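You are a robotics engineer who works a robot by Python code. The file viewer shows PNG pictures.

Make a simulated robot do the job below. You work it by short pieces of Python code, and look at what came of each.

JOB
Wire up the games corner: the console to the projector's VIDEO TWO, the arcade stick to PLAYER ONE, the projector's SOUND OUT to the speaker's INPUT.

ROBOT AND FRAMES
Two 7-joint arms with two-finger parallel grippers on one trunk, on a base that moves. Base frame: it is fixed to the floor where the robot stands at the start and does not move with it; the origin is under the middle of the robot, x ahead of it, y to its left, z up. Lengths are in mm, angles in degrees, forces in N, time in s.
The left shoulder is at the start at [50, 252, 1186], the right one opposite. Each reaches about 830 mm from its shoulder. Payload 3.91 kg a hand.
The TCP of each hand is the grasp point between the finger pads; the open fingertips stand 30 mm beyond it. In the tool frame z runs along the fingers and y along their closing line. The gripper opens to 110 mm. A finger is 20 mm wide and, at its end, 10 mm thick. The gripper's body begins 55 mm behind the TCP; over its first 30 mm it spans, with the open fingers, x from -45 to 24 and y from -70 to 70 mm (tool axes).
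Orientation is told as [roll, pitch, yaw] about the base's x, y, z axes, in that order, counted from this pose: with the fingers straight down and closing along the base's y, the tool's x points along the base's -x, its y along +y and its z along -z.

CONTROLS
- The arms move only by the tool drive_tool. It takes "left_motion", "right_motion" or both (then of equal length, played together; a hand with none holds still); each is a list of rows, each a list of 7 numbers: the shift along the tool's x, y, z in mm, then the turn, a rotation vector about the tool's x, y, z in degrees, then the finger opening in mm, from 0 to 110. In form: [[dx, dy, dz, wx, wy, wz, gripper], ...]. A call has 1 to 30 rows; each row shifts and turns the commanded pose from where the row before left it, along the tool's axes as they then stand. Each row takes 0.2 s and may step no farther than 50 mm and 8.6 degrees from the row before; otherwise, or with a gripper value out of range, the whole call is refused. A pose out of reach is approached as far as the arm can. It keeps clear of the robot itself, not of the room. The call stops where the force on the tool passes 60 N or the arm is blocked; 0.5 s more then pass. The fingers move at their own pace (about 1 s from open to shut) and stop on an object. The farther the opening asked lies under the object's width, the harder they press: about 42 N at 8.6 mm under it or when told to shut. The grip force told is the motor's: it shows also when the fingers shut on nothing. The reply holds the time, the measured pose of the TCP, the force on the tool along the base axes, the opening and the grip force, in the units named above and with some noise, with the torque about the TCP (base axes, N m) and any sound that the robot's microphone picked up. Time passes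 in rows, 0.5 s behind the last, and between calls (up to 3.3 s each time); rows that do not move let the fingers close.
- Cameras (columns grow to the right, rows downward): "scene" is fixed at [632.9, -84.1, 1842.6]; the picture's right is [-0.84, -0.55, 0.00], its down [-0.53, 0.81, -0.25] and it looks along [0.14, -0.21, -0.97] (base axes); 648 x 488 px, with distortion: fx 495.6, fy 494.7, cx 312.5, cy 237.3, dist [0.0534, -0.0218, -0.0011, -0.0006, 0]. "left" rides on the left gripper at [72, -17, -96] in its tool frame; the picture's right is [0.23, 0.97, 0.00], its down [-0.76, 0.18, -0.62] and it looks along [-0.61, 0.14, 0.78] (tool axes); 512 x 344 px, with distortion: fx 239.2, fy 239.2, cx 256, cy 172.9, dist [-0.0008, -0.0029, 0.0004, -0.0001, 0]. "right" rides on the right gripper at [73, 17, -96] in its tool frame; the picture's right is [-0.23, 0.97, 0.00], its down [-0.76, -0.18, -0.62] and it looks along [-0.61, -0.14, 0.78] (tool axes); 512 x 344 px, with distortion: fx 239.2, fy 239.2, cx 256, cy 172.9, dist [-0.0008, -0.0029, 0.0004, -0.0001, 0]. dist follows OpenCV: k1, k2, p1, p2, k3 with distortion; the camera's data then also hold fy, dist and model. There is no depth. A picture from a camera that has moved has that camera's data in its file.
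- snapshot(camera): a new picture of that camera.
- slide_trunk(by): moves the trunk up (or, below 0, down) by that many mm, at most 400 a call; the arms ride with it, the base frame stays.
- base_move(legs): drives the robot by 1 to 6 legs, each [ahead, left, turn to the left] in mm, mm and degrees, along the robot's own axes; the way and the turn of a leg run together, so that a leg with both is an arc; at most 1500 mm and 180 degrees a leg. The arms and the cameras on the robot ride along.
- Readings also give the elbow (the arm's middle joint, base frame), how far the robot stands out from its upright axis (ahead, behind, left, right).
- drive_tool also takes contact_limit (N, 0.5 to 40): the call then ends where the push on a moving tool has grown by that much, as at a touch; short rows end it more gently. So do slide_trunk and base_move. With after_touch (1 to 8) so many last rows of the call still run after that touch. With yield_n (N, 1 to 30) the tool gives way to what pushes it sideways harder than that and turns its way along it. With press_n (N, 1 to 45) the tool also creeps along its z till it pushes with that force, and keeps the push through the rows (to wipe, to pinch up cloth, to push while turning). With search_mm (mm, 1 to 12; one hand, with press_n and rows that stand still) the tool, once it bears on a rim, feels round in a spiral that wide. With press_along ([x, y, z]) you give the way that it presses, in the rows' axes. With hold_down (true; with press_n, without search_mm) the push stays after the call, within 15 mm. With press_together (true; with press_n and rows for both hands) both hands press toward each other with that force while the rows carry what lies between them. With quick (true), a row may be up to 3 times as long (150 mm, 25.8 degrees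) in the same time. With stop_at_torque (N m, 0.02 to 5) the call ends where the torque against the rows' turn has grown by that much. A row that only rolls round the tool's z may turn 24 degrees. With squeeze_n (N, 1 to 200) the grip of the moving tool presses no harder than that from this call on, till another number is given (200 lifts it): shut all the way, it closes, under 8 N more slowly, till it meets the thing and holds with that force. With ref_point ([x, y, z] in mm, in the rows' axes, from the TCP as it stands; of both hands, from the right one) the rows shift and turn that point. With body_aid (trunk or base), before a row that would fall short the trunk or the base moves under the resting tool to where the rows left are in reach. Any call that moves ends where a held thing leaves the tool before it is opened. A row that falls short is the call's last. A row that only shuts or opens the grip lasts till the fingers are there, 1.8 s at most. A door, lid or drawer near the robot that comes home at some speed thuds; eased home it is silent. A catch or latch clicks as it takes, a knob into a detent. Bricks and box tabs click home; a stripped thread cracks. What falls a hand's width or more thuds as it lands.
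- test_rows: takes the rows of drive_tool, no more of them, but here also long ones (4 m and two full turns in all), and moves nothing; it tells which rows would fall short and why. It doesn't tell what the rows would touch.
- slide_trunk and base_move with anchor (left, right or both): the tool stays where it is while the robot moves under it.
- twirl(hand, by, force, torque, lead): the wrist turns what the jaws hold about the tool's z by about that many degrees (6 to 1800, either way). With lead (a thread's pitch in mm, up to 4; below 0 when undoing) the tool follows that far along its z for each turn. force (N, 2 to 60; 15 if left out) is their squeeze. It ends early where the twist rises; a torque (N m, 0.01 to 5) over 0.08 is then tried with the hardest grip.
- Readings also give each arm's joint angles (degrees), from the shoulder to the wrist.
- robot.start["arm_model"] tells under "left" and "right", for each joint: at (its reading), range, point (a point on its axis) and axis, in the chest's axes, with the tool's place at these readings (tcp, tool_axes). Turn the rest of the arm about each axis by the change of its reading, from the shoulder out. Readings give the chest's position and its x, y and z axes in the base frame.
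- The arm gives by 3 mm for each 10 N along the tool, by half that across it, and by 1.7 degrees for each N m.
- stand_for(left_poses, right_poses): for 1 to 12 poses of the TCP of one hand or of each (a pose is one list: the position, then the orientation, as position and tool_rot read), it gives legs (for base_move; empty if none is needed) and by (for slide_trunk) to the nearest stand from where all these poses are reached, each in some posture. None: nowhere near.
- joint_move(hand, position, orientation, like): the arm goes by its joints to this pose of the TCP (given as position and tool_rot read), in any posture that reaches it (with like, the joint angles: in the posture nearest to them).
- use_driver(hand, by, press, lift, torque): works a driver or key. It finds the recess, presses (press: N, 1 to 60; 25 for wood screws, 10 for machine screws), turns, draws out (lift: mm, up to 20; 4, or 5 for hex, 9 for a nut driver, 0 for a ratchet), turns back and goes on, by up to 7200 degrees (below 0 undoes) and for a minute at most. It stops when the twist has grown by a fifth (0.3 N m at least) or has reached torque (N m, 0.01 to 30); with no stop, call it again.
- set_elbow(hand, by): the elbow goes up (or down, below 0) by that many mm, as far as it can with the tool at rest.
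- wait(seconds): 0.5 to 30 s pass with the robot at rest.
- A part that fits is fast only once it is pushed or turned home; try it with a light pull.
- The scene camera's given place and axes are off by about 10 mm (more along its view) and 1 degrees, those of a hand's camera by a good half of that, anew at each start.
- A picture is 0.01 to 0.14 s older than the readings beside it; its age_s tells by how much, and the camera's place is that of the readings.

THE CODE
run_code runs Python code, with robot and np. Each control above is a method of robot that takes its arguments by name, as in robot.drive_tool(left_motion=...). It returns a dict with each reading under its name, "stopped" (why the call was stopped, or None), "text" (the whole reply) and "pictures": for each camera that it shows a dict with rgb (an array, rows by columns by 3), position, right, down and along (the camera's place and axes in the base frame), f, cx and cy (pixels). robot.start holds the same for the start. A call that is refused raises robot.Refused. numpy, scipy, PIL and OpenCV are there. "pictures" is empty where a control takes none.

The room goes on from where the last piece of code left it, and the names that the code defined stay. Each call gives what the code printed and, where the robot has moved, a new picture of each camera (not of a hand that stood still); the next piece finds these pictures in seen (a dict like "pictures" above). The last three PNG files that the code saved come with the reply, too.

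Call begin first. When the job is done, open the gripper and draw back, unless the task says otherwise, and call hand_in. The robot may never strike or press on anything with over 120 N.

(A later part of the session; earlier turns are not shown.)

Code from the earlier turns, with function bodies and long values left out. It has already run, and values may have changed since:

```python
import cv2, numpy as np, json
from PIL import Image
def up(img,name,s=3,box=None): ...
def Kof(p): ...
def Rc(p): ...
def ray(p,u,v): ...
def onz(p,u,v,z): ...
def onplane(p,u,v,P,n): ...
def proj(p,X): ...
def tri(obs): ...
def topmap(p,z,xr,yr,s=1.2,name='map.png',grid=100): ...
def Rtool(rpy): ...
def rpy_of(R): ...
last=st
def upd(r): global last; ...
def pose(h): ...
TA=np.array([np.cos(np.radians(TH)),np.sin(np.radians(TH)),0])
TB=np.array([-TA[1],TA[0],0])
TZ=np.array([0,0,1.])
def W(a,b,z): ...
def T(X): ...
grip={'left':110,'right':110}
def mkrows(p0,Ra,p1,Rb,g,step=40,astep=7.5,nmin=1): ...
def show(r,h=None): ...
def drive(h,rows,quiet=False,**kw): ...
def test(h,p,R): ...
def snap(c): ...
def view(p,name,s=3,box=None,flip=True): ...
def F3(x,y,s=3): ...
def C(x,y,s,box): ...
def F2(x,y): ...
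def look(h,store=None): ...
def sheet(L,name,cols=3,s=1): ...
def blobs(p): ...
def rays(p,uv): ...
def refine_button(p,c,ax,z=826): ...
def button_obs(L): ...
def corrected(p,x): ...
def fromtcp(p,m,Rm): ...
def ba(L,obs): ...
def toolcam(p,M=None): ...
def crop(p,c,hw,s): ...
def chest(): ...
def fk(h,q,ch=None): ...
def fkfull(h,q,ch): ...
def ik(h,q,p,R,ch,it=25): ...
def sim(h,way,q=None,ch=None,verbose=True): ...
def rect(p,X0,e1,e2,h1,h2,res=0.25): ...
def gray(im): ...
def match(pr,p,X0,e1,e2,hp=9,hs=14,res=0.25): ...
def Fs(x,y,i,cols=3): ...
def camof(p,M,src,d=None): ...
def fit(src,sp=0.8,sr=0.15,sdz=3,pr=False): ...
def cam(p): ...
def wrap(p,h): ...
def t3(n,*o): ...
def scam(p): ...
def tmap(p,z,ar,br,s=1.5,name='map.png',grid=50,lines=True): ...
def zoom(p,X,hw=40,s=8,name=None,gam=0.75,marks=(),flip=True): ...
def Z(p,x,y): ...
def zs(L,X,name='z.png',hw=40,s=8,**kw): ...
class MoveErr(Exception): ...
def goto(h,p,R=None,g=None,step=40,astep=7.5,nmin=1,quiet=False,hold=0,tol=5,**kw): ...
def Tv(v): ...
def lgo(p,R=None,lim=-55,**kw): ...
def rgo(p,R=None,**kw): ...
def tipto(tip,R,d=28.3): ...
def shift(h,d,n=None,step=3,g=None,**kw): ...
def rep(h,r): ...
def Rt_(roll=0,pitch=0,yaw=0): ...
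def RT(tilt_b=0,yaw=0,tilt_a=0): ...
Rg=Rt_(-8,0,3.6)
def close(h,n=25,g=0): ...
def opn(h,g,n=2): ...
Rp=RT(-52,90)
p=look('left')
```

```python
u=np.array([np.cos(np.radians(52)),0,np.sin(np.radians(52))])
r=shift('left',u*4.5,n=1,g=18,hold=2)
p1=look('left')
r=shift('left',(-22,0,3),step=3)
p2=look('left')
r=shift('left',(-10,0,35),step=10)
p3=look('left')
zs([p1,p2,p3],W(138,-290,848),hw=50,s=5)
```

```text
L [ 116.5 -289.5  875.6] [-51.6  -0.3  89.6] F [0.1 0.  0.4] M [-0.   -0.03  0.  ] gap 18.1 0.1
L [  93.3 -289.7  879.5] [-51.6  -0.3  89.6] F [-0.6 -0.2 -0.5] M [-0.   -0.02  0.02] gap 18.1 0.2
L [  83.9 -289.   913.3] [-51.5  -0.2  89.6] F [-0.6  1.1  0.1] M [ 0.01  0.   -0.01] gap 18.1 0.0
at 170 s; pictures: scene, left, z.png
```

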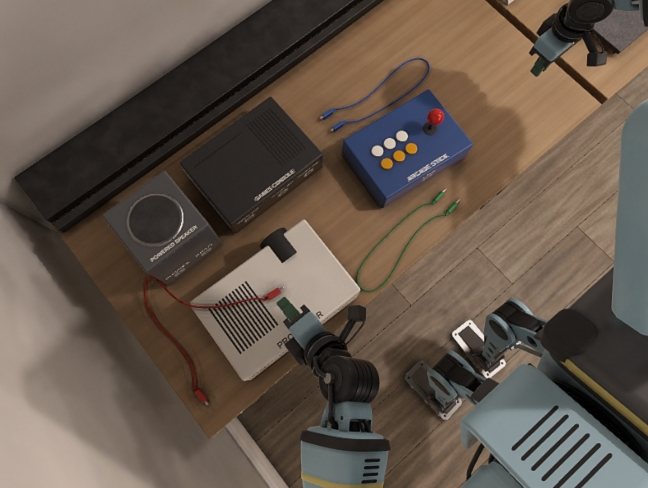

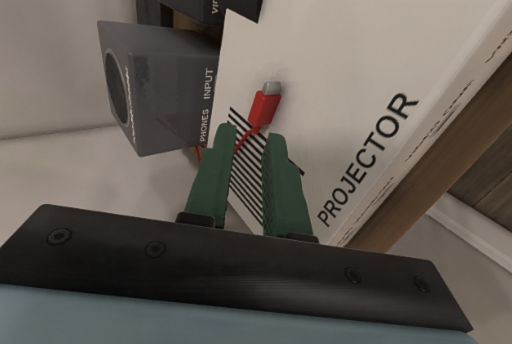

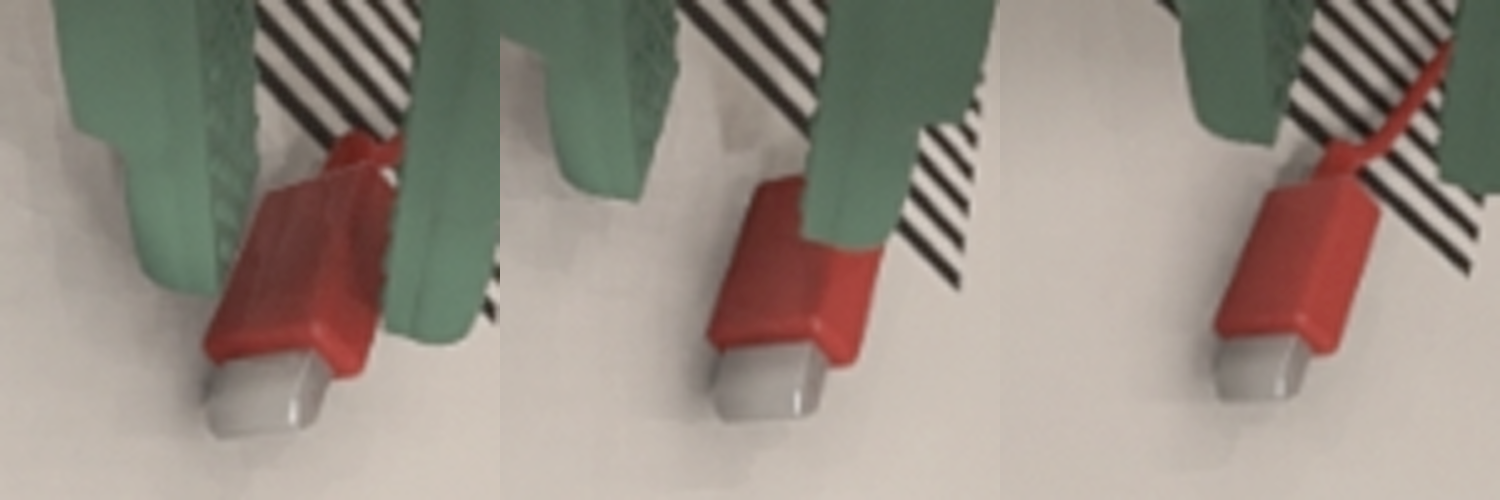

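```python
r=lgo(W(130,-330,960),RT(-20,60),step=25,g=34)
r=lgo(W(140,-400,970),RT(-10,0),step=25)
r=upd(robot.base_move(legs=[[35,70,0]]));print(T(list(r['robot x, y, heading'][:2])+[0]),T(r['left_elbow']),T(r['left_position']),T(r['right_position']))
def Rcols(x,z):
    x=np.array(x,float);z=np.array(z,float);return np.array([x,np.cross(z,x),z]).T
RH1=Rcols(-TA,TB);RH2=Rcols(TA,TB)
for yaw,RH in ((-90,RH1),(90,RH2)):
    print(yaw);sim('right',[(W(150,-700,990),Rt_(0,0,yaw/2)),(W(140,-450,950),Rt_(0,0,yaw)),(W(138,-318,873),Rt_(0,0,yaw)),(W(138,-380,960),Rt_(0,0,yaw)),(W(170,-440,950),RH)])
```

```text
L [ 131.1 -330.8  962.1] [-17.3  -9.9  61.3] F [ 0.  -1.1  0.6] gap 34.2 elb [-142. -124. 1036.] q [ 56  56 -32 125  56 -98 106]
L [ 139.6 -398.9  971.2] [ -0.1 -10.1   0.5] F [-0.5 -0.1  0.3] gap 34.2 elb [ -66. -161. 1063.] q [  77   48  -53  118   65 -103   57]
[-292.33 -575.08    0.  ] [ -30.62  -95.   1066.1 ] [ 174.08 -329.16  970.2 ] [ 197.07 -963.66  898.8 ]
-90
sim [ 150. -700.  990.] q [-55. 147.  73. 111.  97. -77. 121.] elbow [  48. -984. 1246.] max b -984 min z 1246 err 0.0
sim [ 140. -450.  950.] q [-64. 147.  81. 113.  96. -66. 161.] elbow [  54. -983. 1204.] max b -983 min z 1204 err 204.9
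sim [ 138. -318.  873.] q [-66. 147.  74. 117.  87. -49. 170.] elbow [  54. -984. 1192.] max b -983 min z 1192 err 323.3
sim [ 138. -380.  960.] q [-66. 147.  77. 118.  88. -51. 172.] elbow [  55. -983. 1195.] max b -983 min z 1192 err 302.9
sim [ 170. -440.  950.] q [-66. 147.  58. 111.  63.  24. 105.] elbow [  53. -987. 1185.] max b -983 min z 1185 err 237.4
90
sim [ 150. -700.  990.] q [-58. 146.  77. 111.  95. -80.  31.] elbow [  49. -987. 1232.] max b -987 min z 1232 err 0.0
sim [ 140. -450.  950.] q [-66. 147.  83. 120.  87. -68.  -2.] elbow [  55. -983. 1197.] max b -983 min z 1197 err 199.0
sim [ 138. -318.  873.] q [-66. 147.  74. 117.  88. -48.  -7.] elbow [  54. -984. 1192.] max b -983 min z 1192 err 319.6
sim [ 138. -380.  960.] q [-66. 147.  77. 117.  89. -51.  -8.] elbow [  55. -984. 1195.] max b -984 min z 1192 err 302.5
sim [ 170. -440.  950.] q [ -66.  147.   58.  111. -117.  -24.  105.] elbow [  53. -987. 1185.] max b -983 min z 1185 err 238.3
at 176 s; pictures: scene, right, left
```

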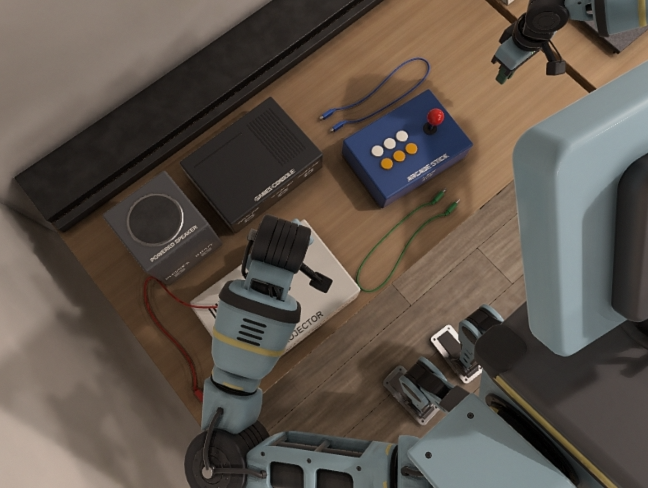

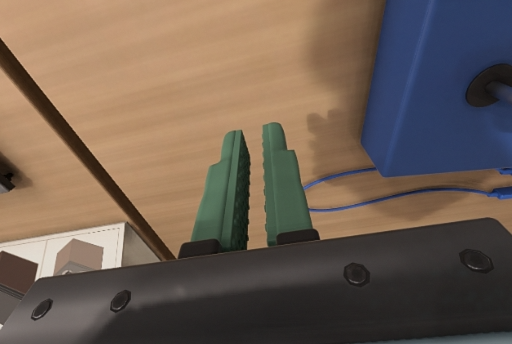

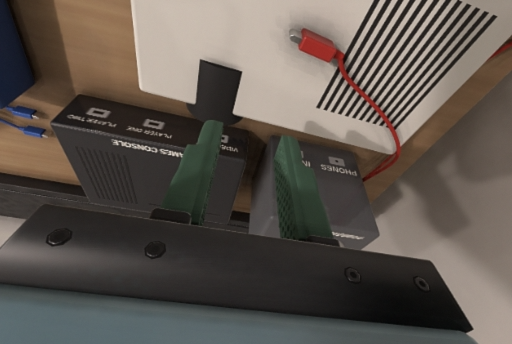

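```python
r=rgo(W(170,-980,1000),Rt_(0,-10,0),g=20)
ch=chest();q0=np.array(last['right_joint angles'])
pt,Rt1=W(150,-900,1000),Rt_(0,-10,0)
q1,ep,er,pts=ik('right',[85,40,-70,95,70,-92,40],pt,Rt1,ch,60);print(q1,ep,er,T(pts[3]))
for s_ in np.linspace(0,1,9):
    x,Rx,pts,_=fkfull('right',q0+(q1-q0)*s_,ch);print(T(x).round(0),T(pts[3]).round(0),rpy_of(Rx).round(0))
for yaw,RH in ((-90,RH1),(90,RH2)):
    print(yaw);sim('right',[(W(150,-700,990),Rt_(0,0,yaw/2)),(W(140,-450,950),Rt_(0,0,yaw)),(W(138,-318,873),Rt_(0,0,yaw)),(W(138,-380,960),Rt_(0,0,yaw)),(W(170,-440,950),RH)],q=q1)
```

```text
R [ 169.  -981.9 1000.7] [ 0.2 -9.9  0. ] F [ 0.   0.2 -0.1] gap 19.8 elb [ -121. -1131.  1274.] q [-23 113  34 112  95 -65  37]
[ 86.25  66.24 -60.37 121.61  76.98 -94.43  51.31] 0.00024291191333699388 5.642784950366107e-05 [  -91.41 -1121.29  1133.09]
[ 169. -980. 1000.] [ -122. -1128.  1273.] [  0. -10. -17.]
[  146. -1026.  1009.] [ -162. -1142.  1266.] [ -1. -10. -24.]
[  124. -1051.  1006.] [ -192. -1153.  1245.] [ -0. -10. -30.]
[  109. -1056.   995.] [ -209. -1159.  1215.] [  2.  -9. -33.]
[  105. -1042.   982.] [ -210. -1160.  1182.] [  4.  -8. -34.]
[  110. -1014.   973.] [ -196. -1157.  1153.] [  6.  -7. -33.]
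[ 122. -977.  973.] [ -168. -1149.  1132.] [  6.  -7. -29.]
[ 136. -937.  982.] [ -132. -1137.  1125.] [  4.  -8. -24.]
[ 150. -900. 1000.] [  -91. -1121.  1133.] [ -0. -10. -17.]
-90
sim [ 150. -700.  990.] q [  89.   31.  -65.  111.   77. -109.  119.] elbow [  42. -974. 1087.] max b -974 min z 1087 err 0.0
sim [ 140. -450.  950.] q [  89.  -10.  -71.   77.   62. -105.  170.] elbow [  61. -741. 1072.] max b -741 min z 1069 err 0.0
sim [ 138. -318.  873.] q [ 89. -23. -83.  55.  65. -86. 166.] elbow [  34. -670. 1080.] max b -670 min z 1073 err 49.3
sim [ 138. -380.  960.] q [105. -21. -89.  59.  84. -89. 170.] elbow [  56. -678. 1156.] max b -670 min z 1086 err 34.9
sim [ 170. -440.  950.] q [ 86.  18. -96.  85.  15.  24. 138.] elbow [  52. -900. 1044.] max b -698 min z 1044 err 0.0
90
sim [ 150. -700.  990.] q [  94.   32.  -70.  111.   79. -105.   30.] elbow [  45. -981. 1106.] max b -981 min z 1106 err 0.0
sim [ 140. -450.  950.] q [ 97.  -8. -81.  77.  74. -97.  -7.] elbow [  75. -750. 1110.] max b -750 min z 1101 err 0.0
sim [ 138. -318.  873.] q [ 97. -23. -93.  56.  77. -81. -10.] elbow [  44. -670. 1110.] max b -670 min z 1104 err 50.6
sim [ 138. -380.  960.] q [ 98. -22. -80.  59.  72. -96. -11.] elbow [  50. -675. 1125.] max b -670 min z 1120 err 33.0
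sim [ 170. -440.  950.] q [  92.   17. -105.   85.   33.   26.  -54.] elbow [  65. -895. 1069.] max b -695 min z 1046 err 0.0
at 177 s; pictures: scene, right
```

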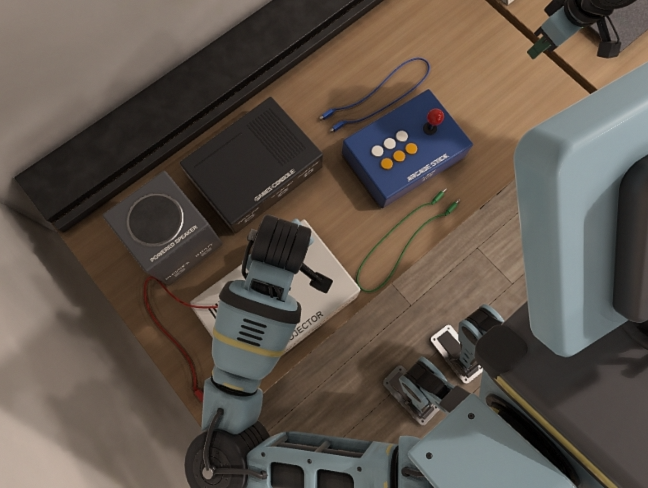

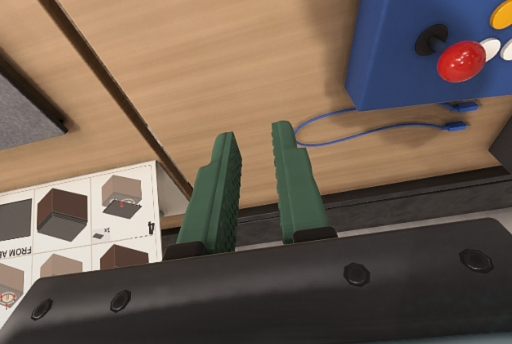

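```python
r=upd(robot.joint_move(hand='right',position=[float(x) for x in pt],orientation=[float(x) for x in rpy_of(Rt1)],like=[float(x) for x in q1]));show(r,'right')
RU=Rcols(TZ,TB)
sim('right',[(W(150,-700,990),RT(0,0,45)),(W(150,-600,930),RH1),(W(150,-520,920),RU),(W(150,-520,920),RH1)])
sim('right',[(W(150,-700,990),RT(0,90,45)),(W(150,-600,930),RH2),(W(150,-520,920),RU),(W(150,-520,920),RH2)])
L=[look('left')]
r=lgo(W(150,-320,930),Rt_(0,0,-45),g=30)
r=lgo(W(138,-290,905),Rt_(0,0,-90),hold=1);look('left',L)
zs(L,W(138,-290,850),hw=45,s=8)
```

```text
right P [611.5, -756.9, 998.4] T [ 149.7 -899.7  998.4] rot [0.2, -9.8, -17.2] F [-0.1, -1.1, -0.2] M [-0.01, 0.01, -0.01] gap 19.8 0.0 q [82.9, 65.2, -56.6, 121.5, 76.1, -96.0, 51.1]
sim [ 150. -700.  990.] q [ 71.  48. -51. 115.  95. -69.  53.] elbow [  -46. -1061.  1048.] max b -1061 min z 1048 err 0.0
sim [ 150. -600.  930.] q [ 44.  28. -40.  97. 120. -52.   9.] elbow [-102. -967.  917.] max b -967 min z 917 err 0.0
sim [ 150. -520.  920.] q [ 57.  25. -61.  92. 132. -36.  90.] elbow [ -48. -946.  942.] max b -946 min z 918 err 0.0
sim [ 150. -520.  920.] q [ 47.  19. -46.  92. 114. -46.  10.] elbow [ -81. -914.  907.] max b -914 min z 907 err 0.0
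sim [ 150. -700.  990.] q [ 74.  50. -55. 115.  97. -67. -37.] elbow [  -44. -1066.  1060.] max b -1066 min z 1060 err 0.0
sim [ 150. -600.  930.] q [  43.   27.  -38.   97.  118.  -53. -170.] elbow [-106. -961.  912.] max b -961 min z 912 err 0.0
sim [ 150. -520.  920.] q [  96.   26. -117.   92.   45.   35. -157.] elbow [  56. -949. 1092.] max b -846 min z 867 err 156.3
sim [ 150. -520.  920.] q [ 106.   19. -133.   92.   64.   45.  -78.] elbow [  77. -917. 1137.] max b -917 min z 1095 err 0.0
L [ 149.8 -319.2  929.4] [ -0.1  -0.3 -45.2] F [ 0.4  0.3 -1. ] gap 30.2 elb [ -43.  -86. 1066.] q [  76   50  -58  115   72 -101   11]
L [ 138.4 -289.8  905.8] [  0.4   0.3 -90.1] F [ 0.1  0.1 -0.3] gap 30.2 elb [ -68.  -60. 1076.] q [ 74  56 -62 116  71 -95 -37]
at 185 s; pictures: scene, right, left, z.png
```

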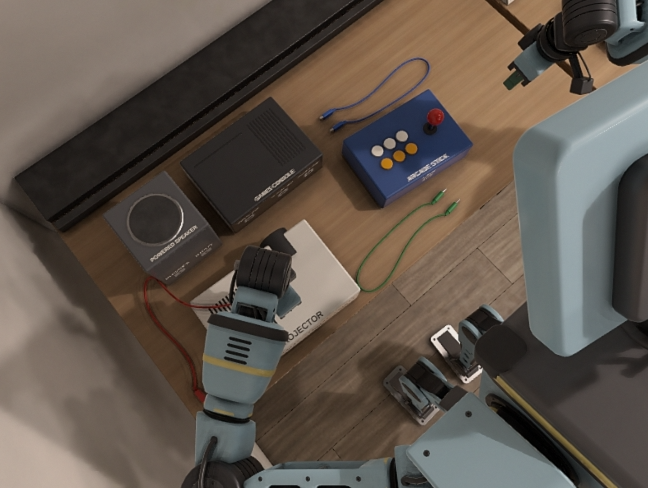

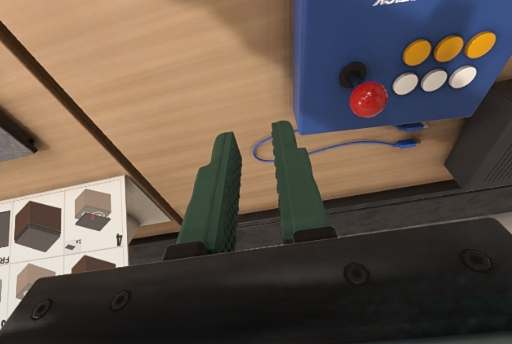

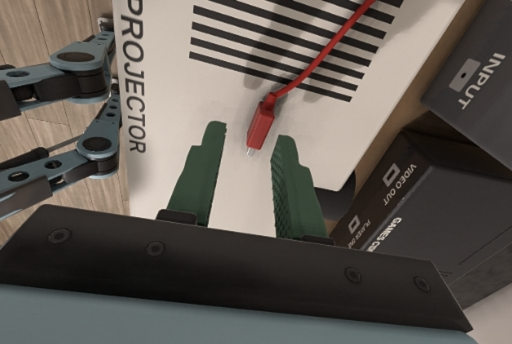

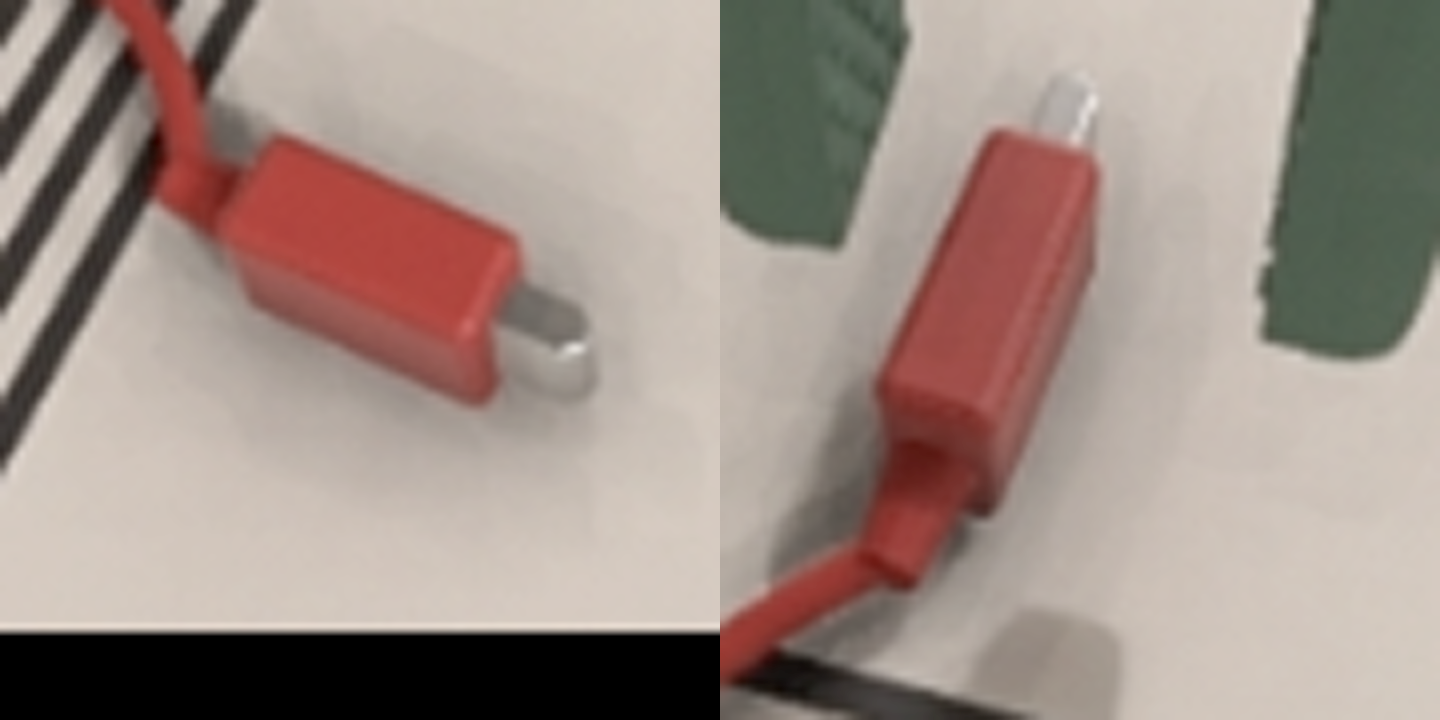

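```python
def plug_from_top(p,fl,fr,bl,br,z):
    P=[onz(*Z(p,*q),z) for q in (fl,fr,bl,br)]
    f=(P[0]+P[1])/2;b=(P[2]+P[3])/2;d=(f-b)/np.linalg.norm(f-b);yaw=np.degrees(np.arctan2(d@TB,d@TA))
    print('front',T(f).round(1),'back',T(b).round(1),'len %.1f w %.1f %.1f yaw %.1f'%(np.linalg.norm(f-b),np.linalg.norm(P[0]-P[1]),np.linalg.norm(P[2]-P[3]),yaw))
    return f,d,yaw
plug_from_top(L[0],(520,240),(468,340),(278,134),(220,228),860.5)
f,d,yaw=plug_from_top(L[1],(995,128),(1100,158),(875,380),(993,417),860.5)
Rg=Rt_(0,0,yaw);c=f-d*15.5
r=lgo(tipto([c[0],c[1],870],Rg),Rg,g=26,lim=-50)
r=lgo(tipto([c[0],c[1],845],Rg),Rg,step=6,contact_limit=5,lim=-50)
r=close('left',25)
r=shift('left',(0,0,40),step=10)
p=look('left');zoom(p,p['tcp']+p['Rt'][:,2]*25,60,7,'a.png');
```

```text
front [ 143.8 -303.   860.5] back [ 147.1 -276.6  860.5] len 26.6 w 9.5 9.5 yaw -97.1
front [ 143.8 -304.1  860.5] back [ 147.4 -278.5  860.5] len 25.9 w 9.7 10.1 yaw -97.9
L [ 146.3 -290.9  896.2] [ -0.5   0.  -97.6] F [ 0.2 -0.4 -0.2] gap 26.0 elb [ -63.  -64. 1077.] q [ 76  56 -64 113  71 -94 -45]
L [ 146.1 -287.9  874.7] [  0.   -0.3 -98.1] F [ 0.5 -0.2 -0.4] gap 26.0 elb [ -64.  -63. 1072.] q [ 74  56 -65 112  69 -91 -47]
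L [ 146.1 -287.9  874.6] [  0.   -0.4 -98.1] F [0.1 0.3 0.1] M [-0.03 -0.02 -0.02] gap 10.1 23.3
L [ 145.4 -288.6  915.5] [  0.   -0.3 -98.1] F [0.1 0.1 0.6] M [ 0.01 -0.02  0.02] gap 10.1 23.8
at 190 s; pictures: scene, left, a.png
```

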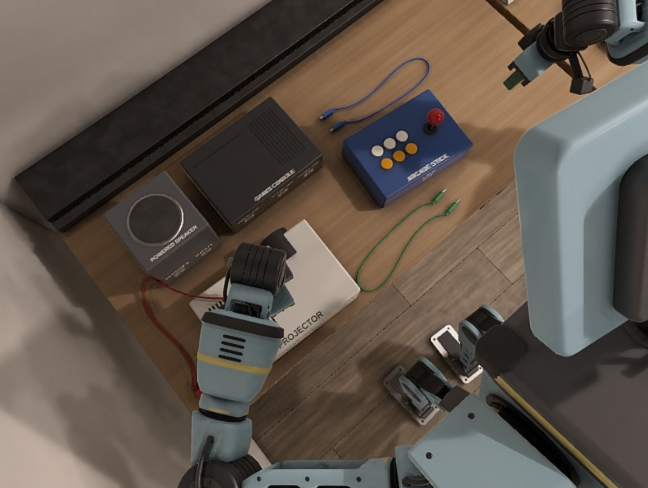

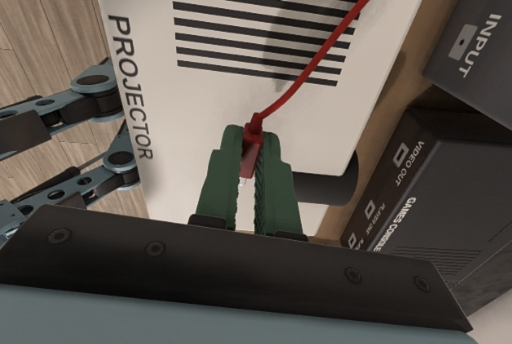

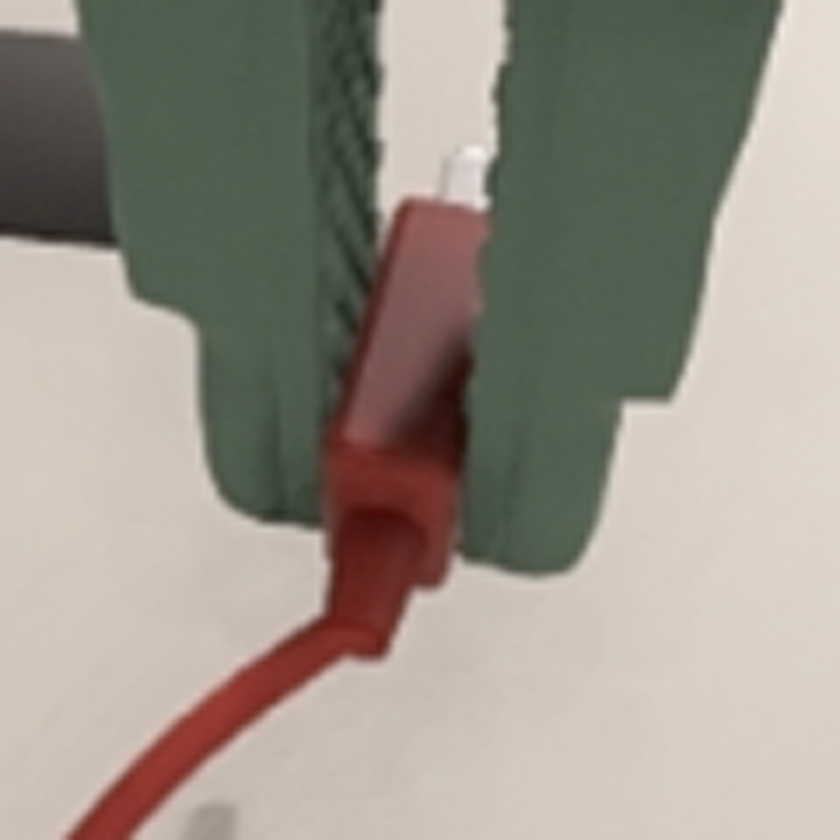

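```python
RL=Rt_(0,0,-90)
r=lgo(W(150,-440,948),RL,step=20,lim=-50)
RD=Rcols(-TZ,TB)
r=rgo(W(150,-750,1010),RT(0,0,40),g=20)
r=rgo(W(150,-620,980),RH1)
r=rgo(W(150,-560,945),RD)
r=rgo(W(150,-525,925),RD,step=15,hold=1)
pr=look('right');pl=look('left')
tipL=lambda x,y,z: pose('left')[0]+pose('left')[1]@np.array([x,y,z])
X=tipL(-20,0,23.3)
Image.fromarray(np.hstack([zoom(pr,X,50,7,marks=[tipL(-26,0,23.3),tipL(-16,5,14),tipL(-16,-5,14),tipL(-16,5,32.5),tipL(-16,-5,32.5)]),zoom(pl,X,50,7,marks=[tipL(-26,0,18),tipL(-16,5,14),tipL(-16,-5,14)])])).save('a.png')
```

```text
L [ 150.5 -438.1  945.5] [  0.1   0.2 -90.1] F [ 0.2 -1.   0.4] gap 10.1 elb [  32. -159. 1088.] q [  90   35  -72  111   75 -101  -18]
R [ 150.2 -749.  1011.3] [39.8 -0.3 -0.1] F [ 0.5  0.9 -0.1] gap 19.8 elb [  -59. -1087.  1077.] q [ 75  55 -50 116  99 -74  52]
R [ 149.1 -620.4  979.6] [90.1  0.  -0.2] F [ 0.1 -0.6 -0.3] gap 19.8 elb [ -94. -997.  940.] q [ 47  34 -39 104 122 -50  16]
R [ 149.7 -559.5  946.8] [ 68.3 -90.   22.3] F [-0.3 -0.4 -0.1] gap 19.8 elb [-106. -911.  894.] q [ 42  18 -33  98 106 -57 -72]
R [ 149.2 -526.5  924.2] [143.6 -89.9 -53.8] F [0.1 0.1 0.1] gap 19.8 elb [-103. -888.  887.] q [ 42  14 -36  93 104 -54 -75]
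at 199 s; pictures: scene, right, left, a.png
```

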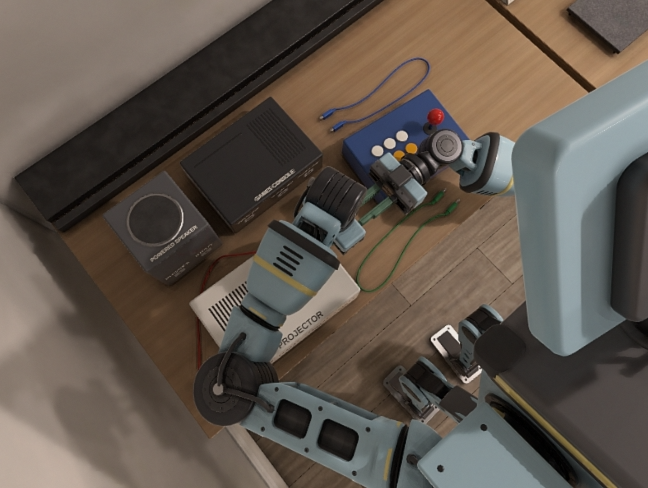

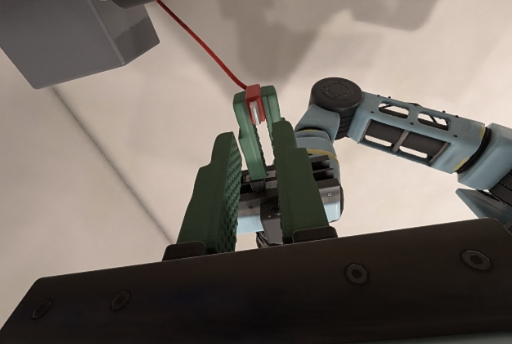

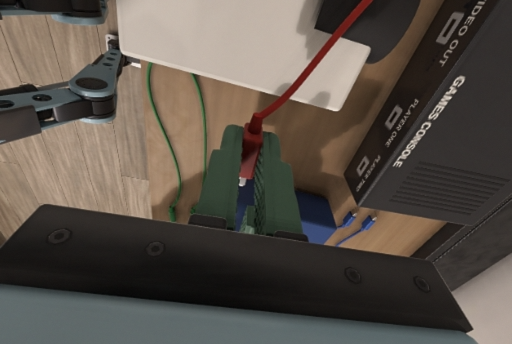

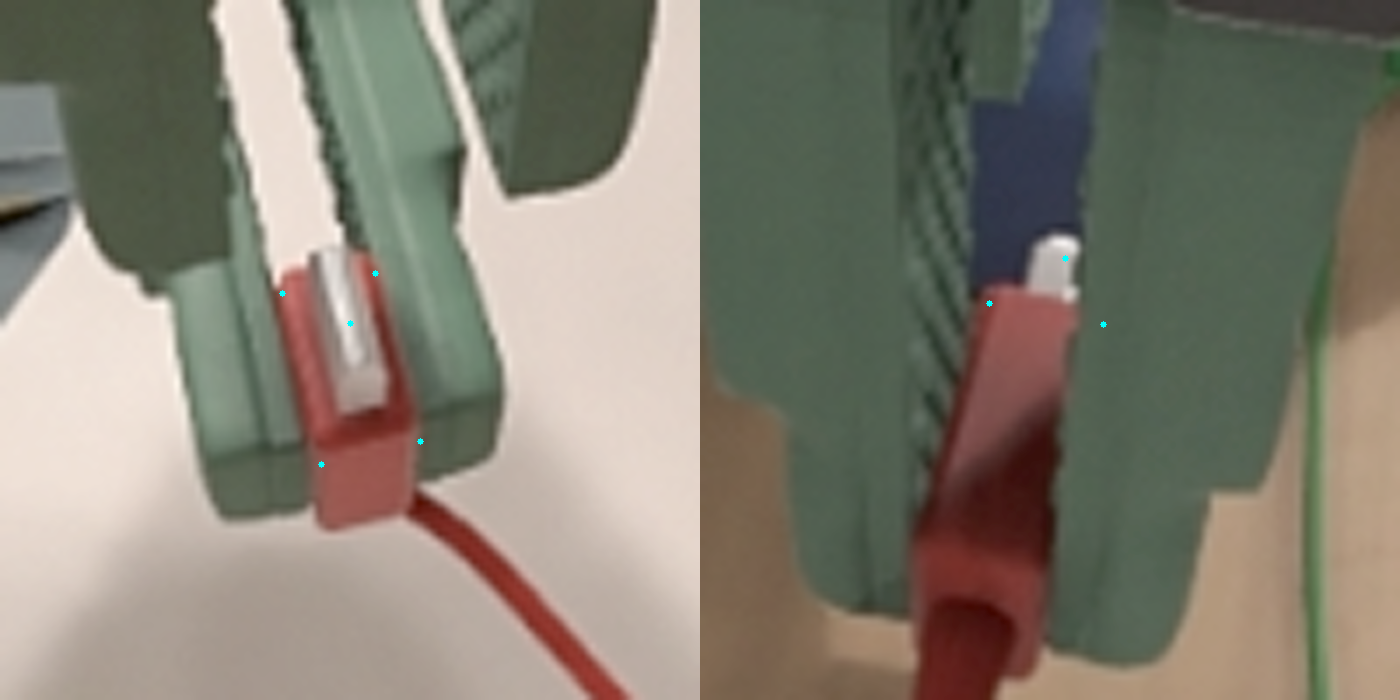

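```python
def inTool(h,X): p,R=pose(h);return R.T@(np.array(X)-p)
Xa=t3('corner',Z(pr,371,250),Z(pl,980,285));Xb=t3('tip top',Z(pr,329,247),Z(pl,1062,236))
print(inTool('left',Xa),inTool('left',Xb),inTool('right',Xa),inTool('right',Xb))
Xc=onplane(*Z(pr,362,432),Xa,TB);print(inTool('left',Xc),inTool('right',Xc))
print(robot.test_rows(right_motion=[[0,0,14,0,0,0,20]]*3+[[0,0,0,0,0,-15,0]]*6)['text'])
print(robot.test_rows(right_motion=[[0,0,14,0,0,0,20]]*3+[[0,0,0,0,0,15,0]]*6)['text'])
```

```text
corner [ 156.  -453.   935.1] [0.2, 0.2]
tip top [ 150.6 -463.4  931.2] [0.3, 0.3]
[-14.96   5.55  10.71] [-25.45   0.17  14.58] [-10.78  -6.48  73.56] [-6.89 -1.12 63.07]
[-15.01  -0.25  29.95] [ 8.48 -0.74 73.51]
every row is in reach
every row is in reach
at 199 s; pictures: scene
```

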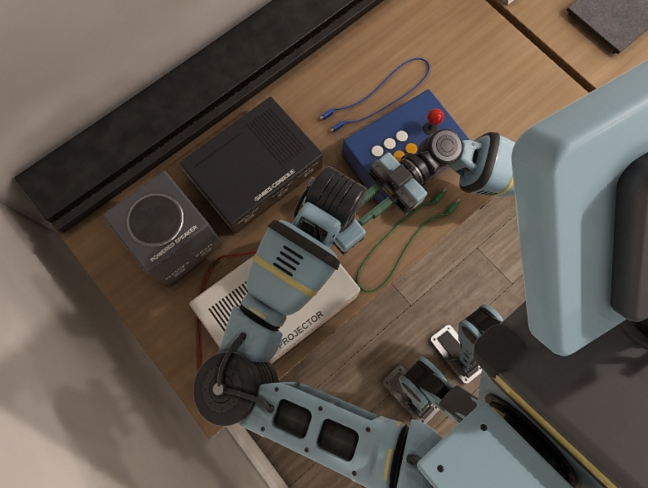

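```python
def trows(h,rows,**kw):
    r=upd(robot.drive_tool(**{h+'_motion':[[float(v) for v in x] for x in rows]},**kw));grip[h]=rows[-1][6];rep(h,r);return r
r=trows('right',[[-1.1/2,-0.9/2,12,0,0,0,14]]*2)
r=trows('right',[[0,0,18/9,0,0,0,14]]*9,contact_limit=3)
pr=look('right')
r=close('right',30);rep('left',r)
pr2=look('right')
X=pose('right')[0]+pose('right')[1][:,2]*30
zs([pr,pr2],X,hw=45,s=8)
```

```text
R [ 150.5 -502.9  925.7] [128.  -89.9 -38.1] F [0.2 0.5 0.4] M [ 0.03 -0.02  0.02] gap 14.1 0.1
R [ 150.2 -483.1  925.8] [121.4 -89.8 -31.6] F [0.4 0.7 0. ] M [-0.04 -0.    0.  ] gap 14.1 0.1
R [ 150.2 -483.5  926. ] [172.9 -90.  -83.2] F [ 0.3 -0.3 -0. ] M [-0.02 -0.01  0.01] gap 3.6 25.4
L [ 150.5 -437.8  945.6] [  0.1   0.1 -90.2] F [0.4 0.5 0.3] M [0.   0.   0.02] gap 10.1 23.2
at 204 s; pictures: scene, right, z.png
```

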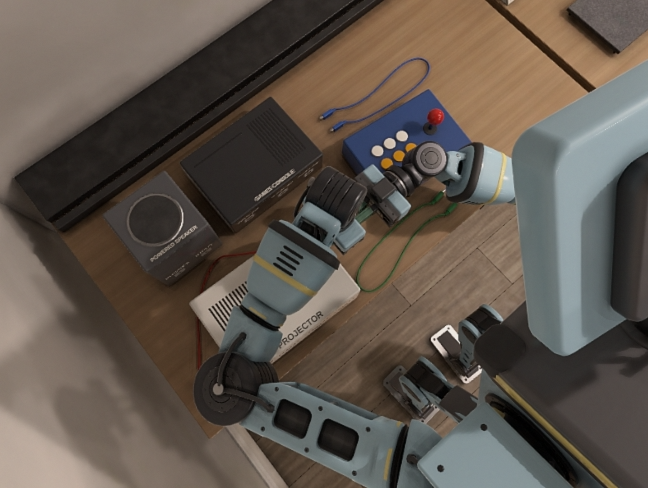

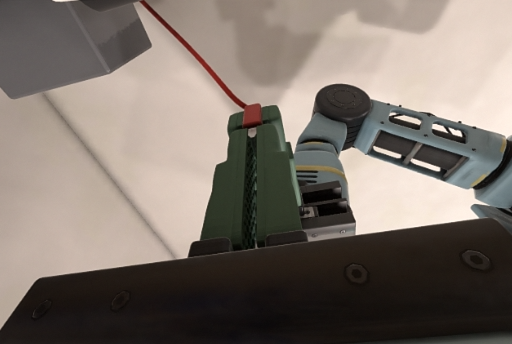

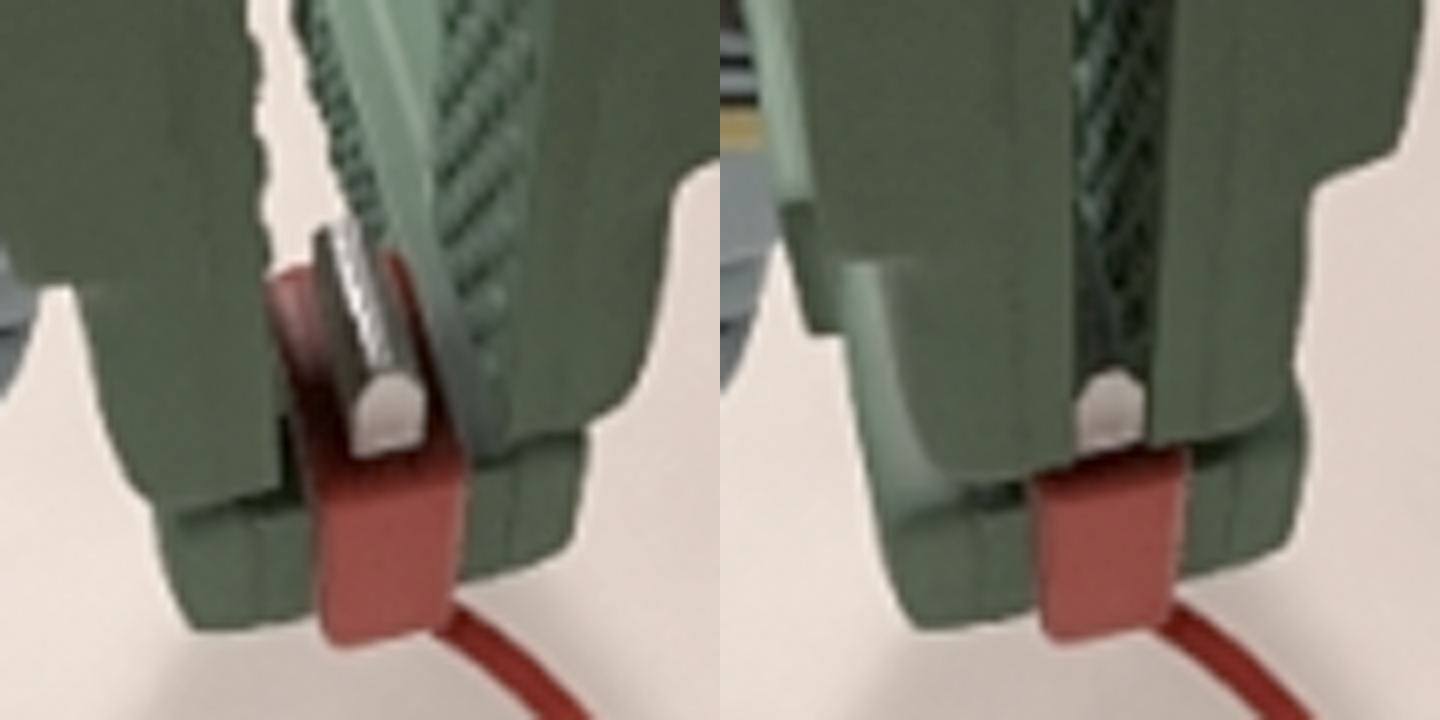

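```python
r=opn('left',36,3)
r=trows('right',[[0,0,0,0,0,7.5,0]]*12+[[0,0,0,0,0,0,0]])
pr=look('right');pl=look('left')
X=pose('right')[0]+pose('right')[1][:,2]*40
print(inTool('left',pose('right')[0]+pose('right')[1][:,2]*30),pose('left')[1].T@pose('right')[1])
zs([pr,pl],X,hw=50,s=7)
```

```text
L [ 150.5 -437.9  945.7] [  0.1   0.1 -90.2] F [ 0. -0. -0.] M [0.01 0.04 0.02] gap 36.1 0.0
R [ 149.9 -482.7  926. ] [89.9  0.2 -0.2] F [-0.2 -1.1 -0.4] M [-0.    0.01 -0.02] gap 3.6 25.9
[-14.91  -0.51  19.63] [[ 0.    0.    1.  ]
 [-1.    0.01 -0.  ]
 [-0.01 -1.    0.  ]]
at 207 s; pictures: scene, right, left, z.png
```

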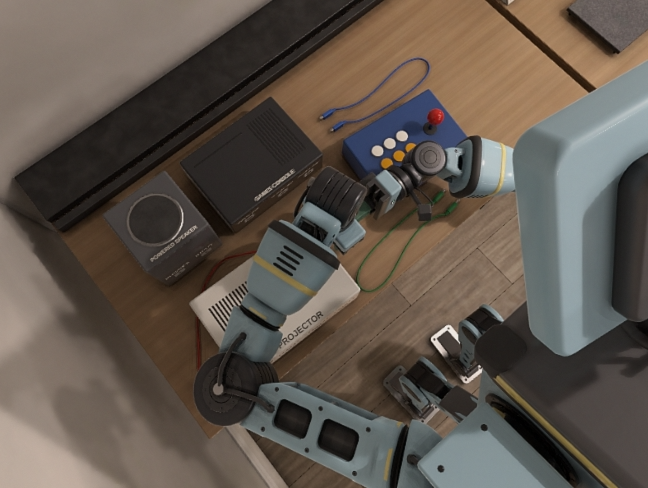

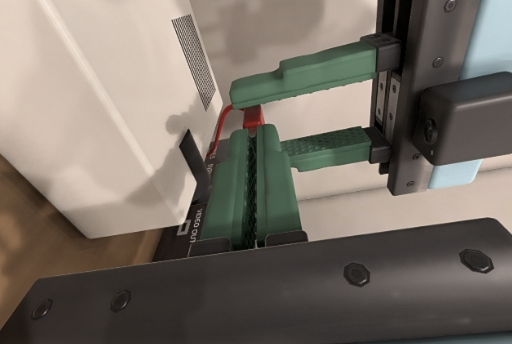

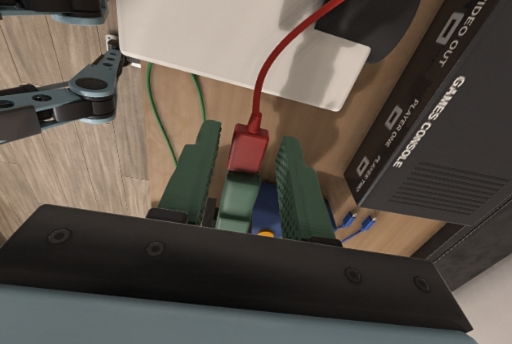

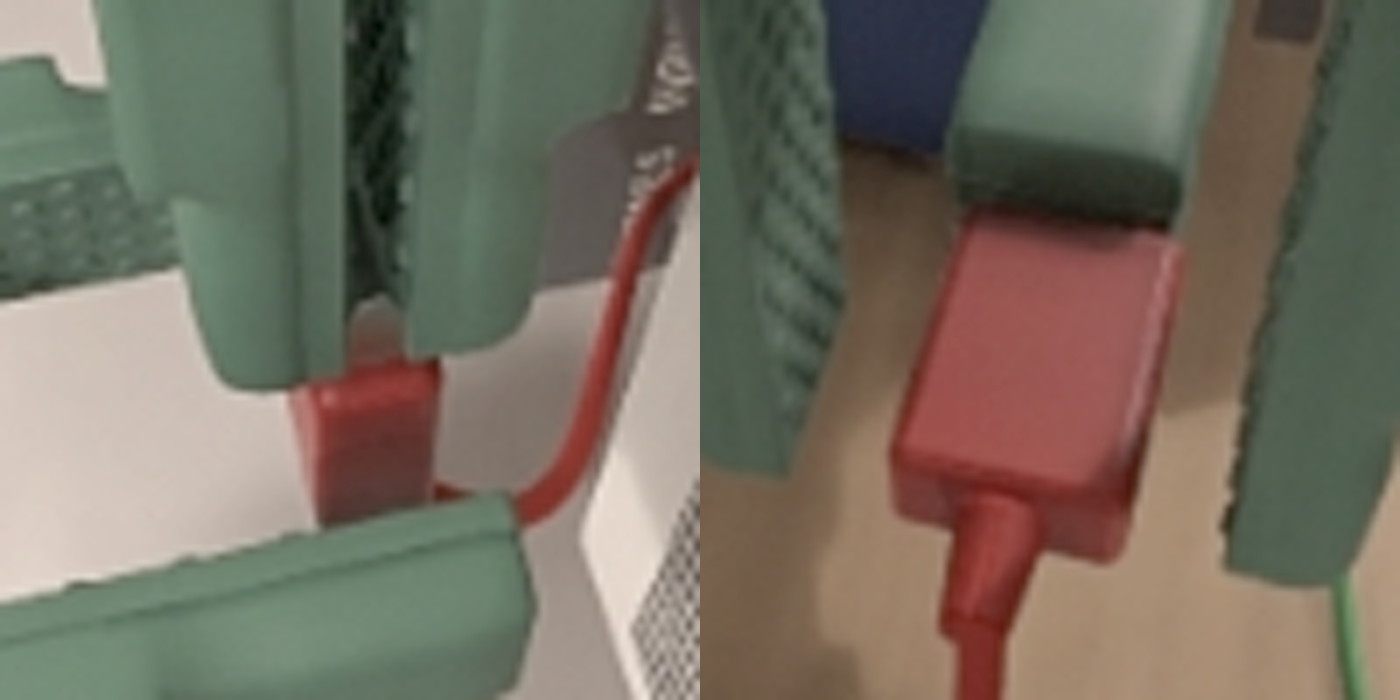

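```python
def topT(h,p,zt,*qs):
    P_,R=pose(h);o=[inTool(h,onplane(*Z(p,*q),P_+R[:,2]*zt,R[:,2])) for q in qs];print(np.round(o,1).tolist());return np.array(o)
o=topT('left',pl,14.4,(972,215),(1185,240),(892,450),(1135,488))
yc=o[:,1].mean();print(yc)
r=trows('left',[[1.5,yc,0,0,0,0,36],[0,0,0,0,0,0,36]])
r=close('left',45);rep('right',r)
r=opn('right',16,2)
r=trows('right',[[0,0,-10,0,0,0,16]]*3+[[0,0,0,0,0,0,50]]*2)
pr=look('right');pl=look('left')
zs([pr,pl],tipL(-15,0,20),hw=45,s=8)
```

```text
[[-12.9, 7.7, 14.4], [-14.5, -10.6, 14.4], [11.2, 8.3, 14.4], [10.1, -10.6, 14.4]]
-1.3082881865731495
L [ 150.  -438.5  947.5] [  0.1   0.1 -90.2] F [ 0.6  0.7 -0.6] M [-0.01 -0.03 -0.02] gap 36.1 0.0
L [ 149.8 -438.4  947.5] [  0.1   0.1 -90.2] F [-0.4  0.2  0.3] M [-0.03 -0.01 -0.04] gap 18.7 42.2
R [ 149.8 -482.7  926. ] [89.9 -0.1 -0.2] F [ 0.1  0.2 -0.1] M [-0.02  0.01 -0.03] gap 3.6 25.9
R [ 149.5 -483.   925.8] [90.   0.2 -0.2] F [ 0.3 -0.1 -0.2] M [-0.02  0.02  0.  ] gap 16.5 0.0
R [ 149.8 -515.6  924.9] [90.   0.2 -0.2] F [-0.1 -0.2  0.1] M [-0.01  0.01  0.05] gap 50.5 0.1
at 211 s; pictures: scene, right, left, z.png
```

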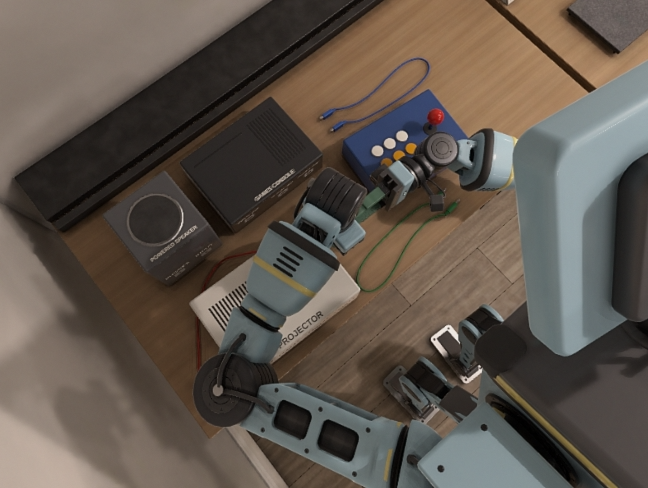

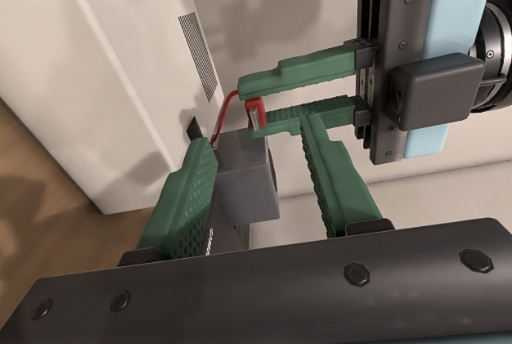

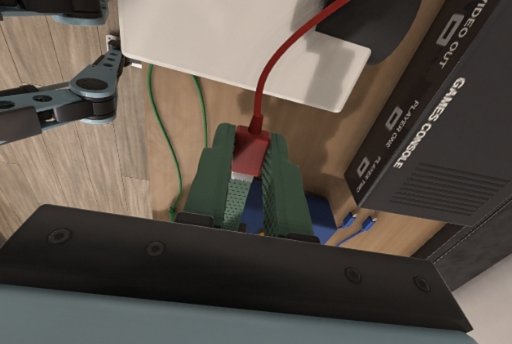

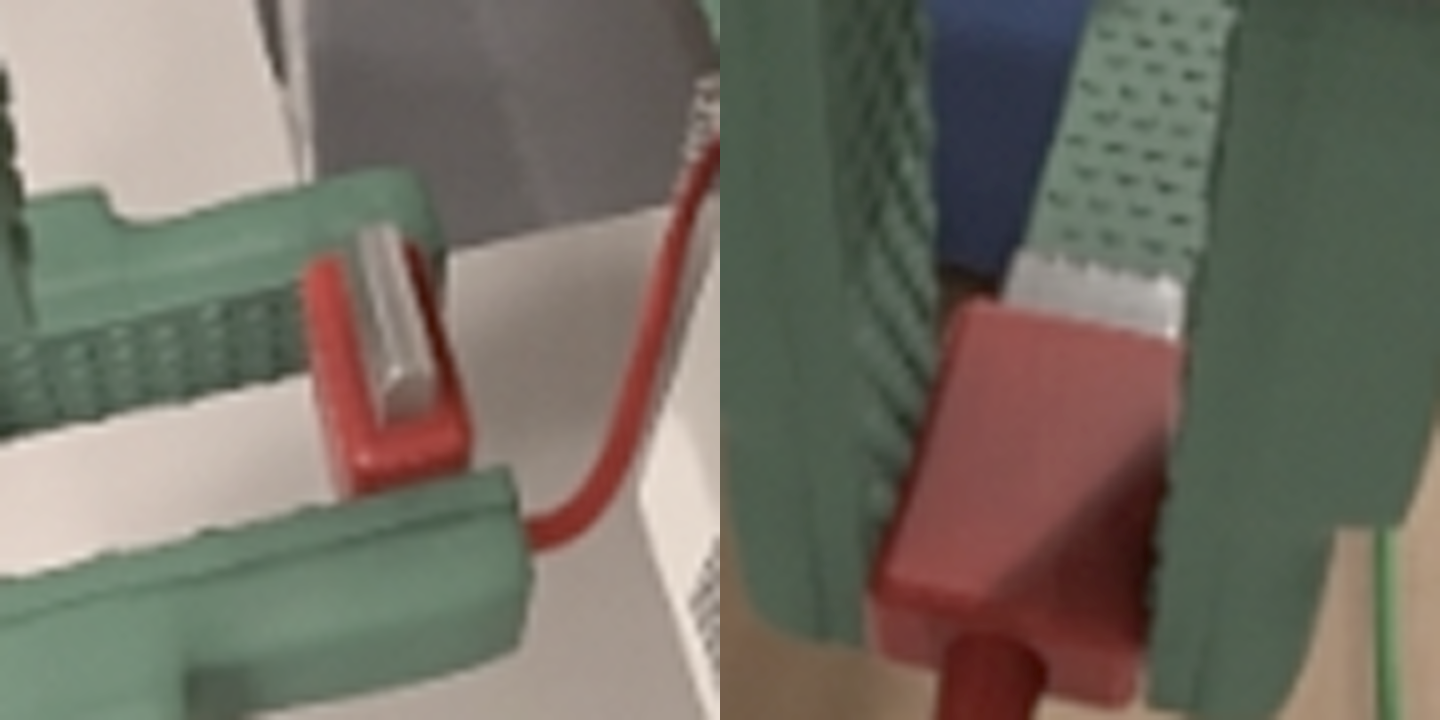

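```python
for n,u,v in [('shoulder +a top',(305,263),(960,298)),('tip +a',(380,225),(1020,252)),('tip -a',(408,365),(1178,278))]:
    X=t3(n,Z(pr,*u),Z(pl,*v));print('   ',inTool('left',X))
P_,R=pose('left')
for n,u in [('sh -a top',(352,468)),('sh -a bot',(472,440)),('sh +a top',(305,263))]:
    print(n,inTool('left',onplane(*Z(pr,*u),P_+R[:,0]*-15.5,R[:,0])))
print('finger corner',inTool('left',onplane(*Z(pr,513,466),P_+R[:,0]*-9.75,R[:,0])),inTool('left',onplane(*Z(pr,513,466),P_+R[:,1]*-10.1,R[:,1])))
print('edge',[inTool('left',onplane(*Z(pr,*u),P_+R[:,1]*-9.4,R[:,1])) for u in [(352,468),(472,440)]])
q=cam(pr)
print('cam box',[inTool('left',onplane(q,*u,P_+R[:,1]*-39,R[:,1])).round(0) for u in [(402,80),(410,130),(482,65),(470,118)]])
```

```text
shoulder +a top [ 159.1 -454.4  930.3] [0.3, 0.3]
    [-15.87   9.2   17.21]
tip +a [ 156.2 -464.6  924.5] [0.7, 0.7]
    [-26.1    6.28  22.94]
tip -a [ 143.2 -464.7  925. ] [0.3, 0.3]
    [-26.29  -6.68  22.42]
sh -a top [-15.5   -9.82  17.29]
sh -a bot [-15.5   -9.76  27.37]
sh +a top [-15.5    9.09  17.37]
finger corner [ -9.75 -10.48  30.99] [ -8.73 -10.1   31.15]
edge [array([-14.44,  -9.4 ,  17.37]), array([-14.59,  -9.4 ,  27.51])]
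cam box [array([-98., -39., -29.]), array([-123.,  -39.,  -20.]), array([-100.,  -39.,  -48.]), array([-122.,  -39.,  -31.])]
at 211 s; pictures: none, as the robot has not moved
```

```python
TIP=np.array([-26.2,-0.2,22.0])
r=rgo(W(120,-640,980),RH1,g=50)
r=rgo(W(100,-800,1000),RT(0,0,50))
r=lgo(W(220,-400,930),Rt_(0,0,-45),step=20)
R_=Rt_(0,0,0)
r=lgo(W(270,-358,900),R_,step=20,hold=1);L=[look('left')]
r=lgo(W(286,-358,860),R_,step=10,hold=1,contact_limit=5);look('left',L)
zs(L,W(326,-358,778),hw=45,s=8)
```

```text
R [ 121.2 -640.3  982.1] [89.8  0.1  0. ] F [-0.2 -0.3 -0.6] gap 50.5 elb [ -125. -1010.   930.] q [ 41  36 -34 110 120 -52  18]
R [ 101.4 -798.   998.7] [50.1 -0.3  0. ] F [ 0.4 -0.1  0.8] gap 50.5 elb [ -146. -1126.  1069.] q [ 51  66 -32 121 111 -67  38]
L [ 218.5 -399.7  929.7] [  0.    0.  -44.8] F [-0.2 -0.3 -0.5] gap 18.7 elb [  31. -158. 1082.] q [ 88  35 -69  97  72 -99  12]
L [ 270.5 -358.   899.3] [-0.2 -0.2 -0.1] F [-0.5 -0.1 -0.6] gap 18.7 elb [  27. -167. 1066.] q [ 84  33 -64  83  66 -97  43]
L [ 284.8 -358.2  859.5] [ 0.1  0.3 -0.1] F [0.4 0.1 1. ] gap 18.7 elb [  37. -184. 1057.] q [ 83  30 -67  75  65 -92  39]
at 220 s; pictures: scene, right, left, z.png
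```

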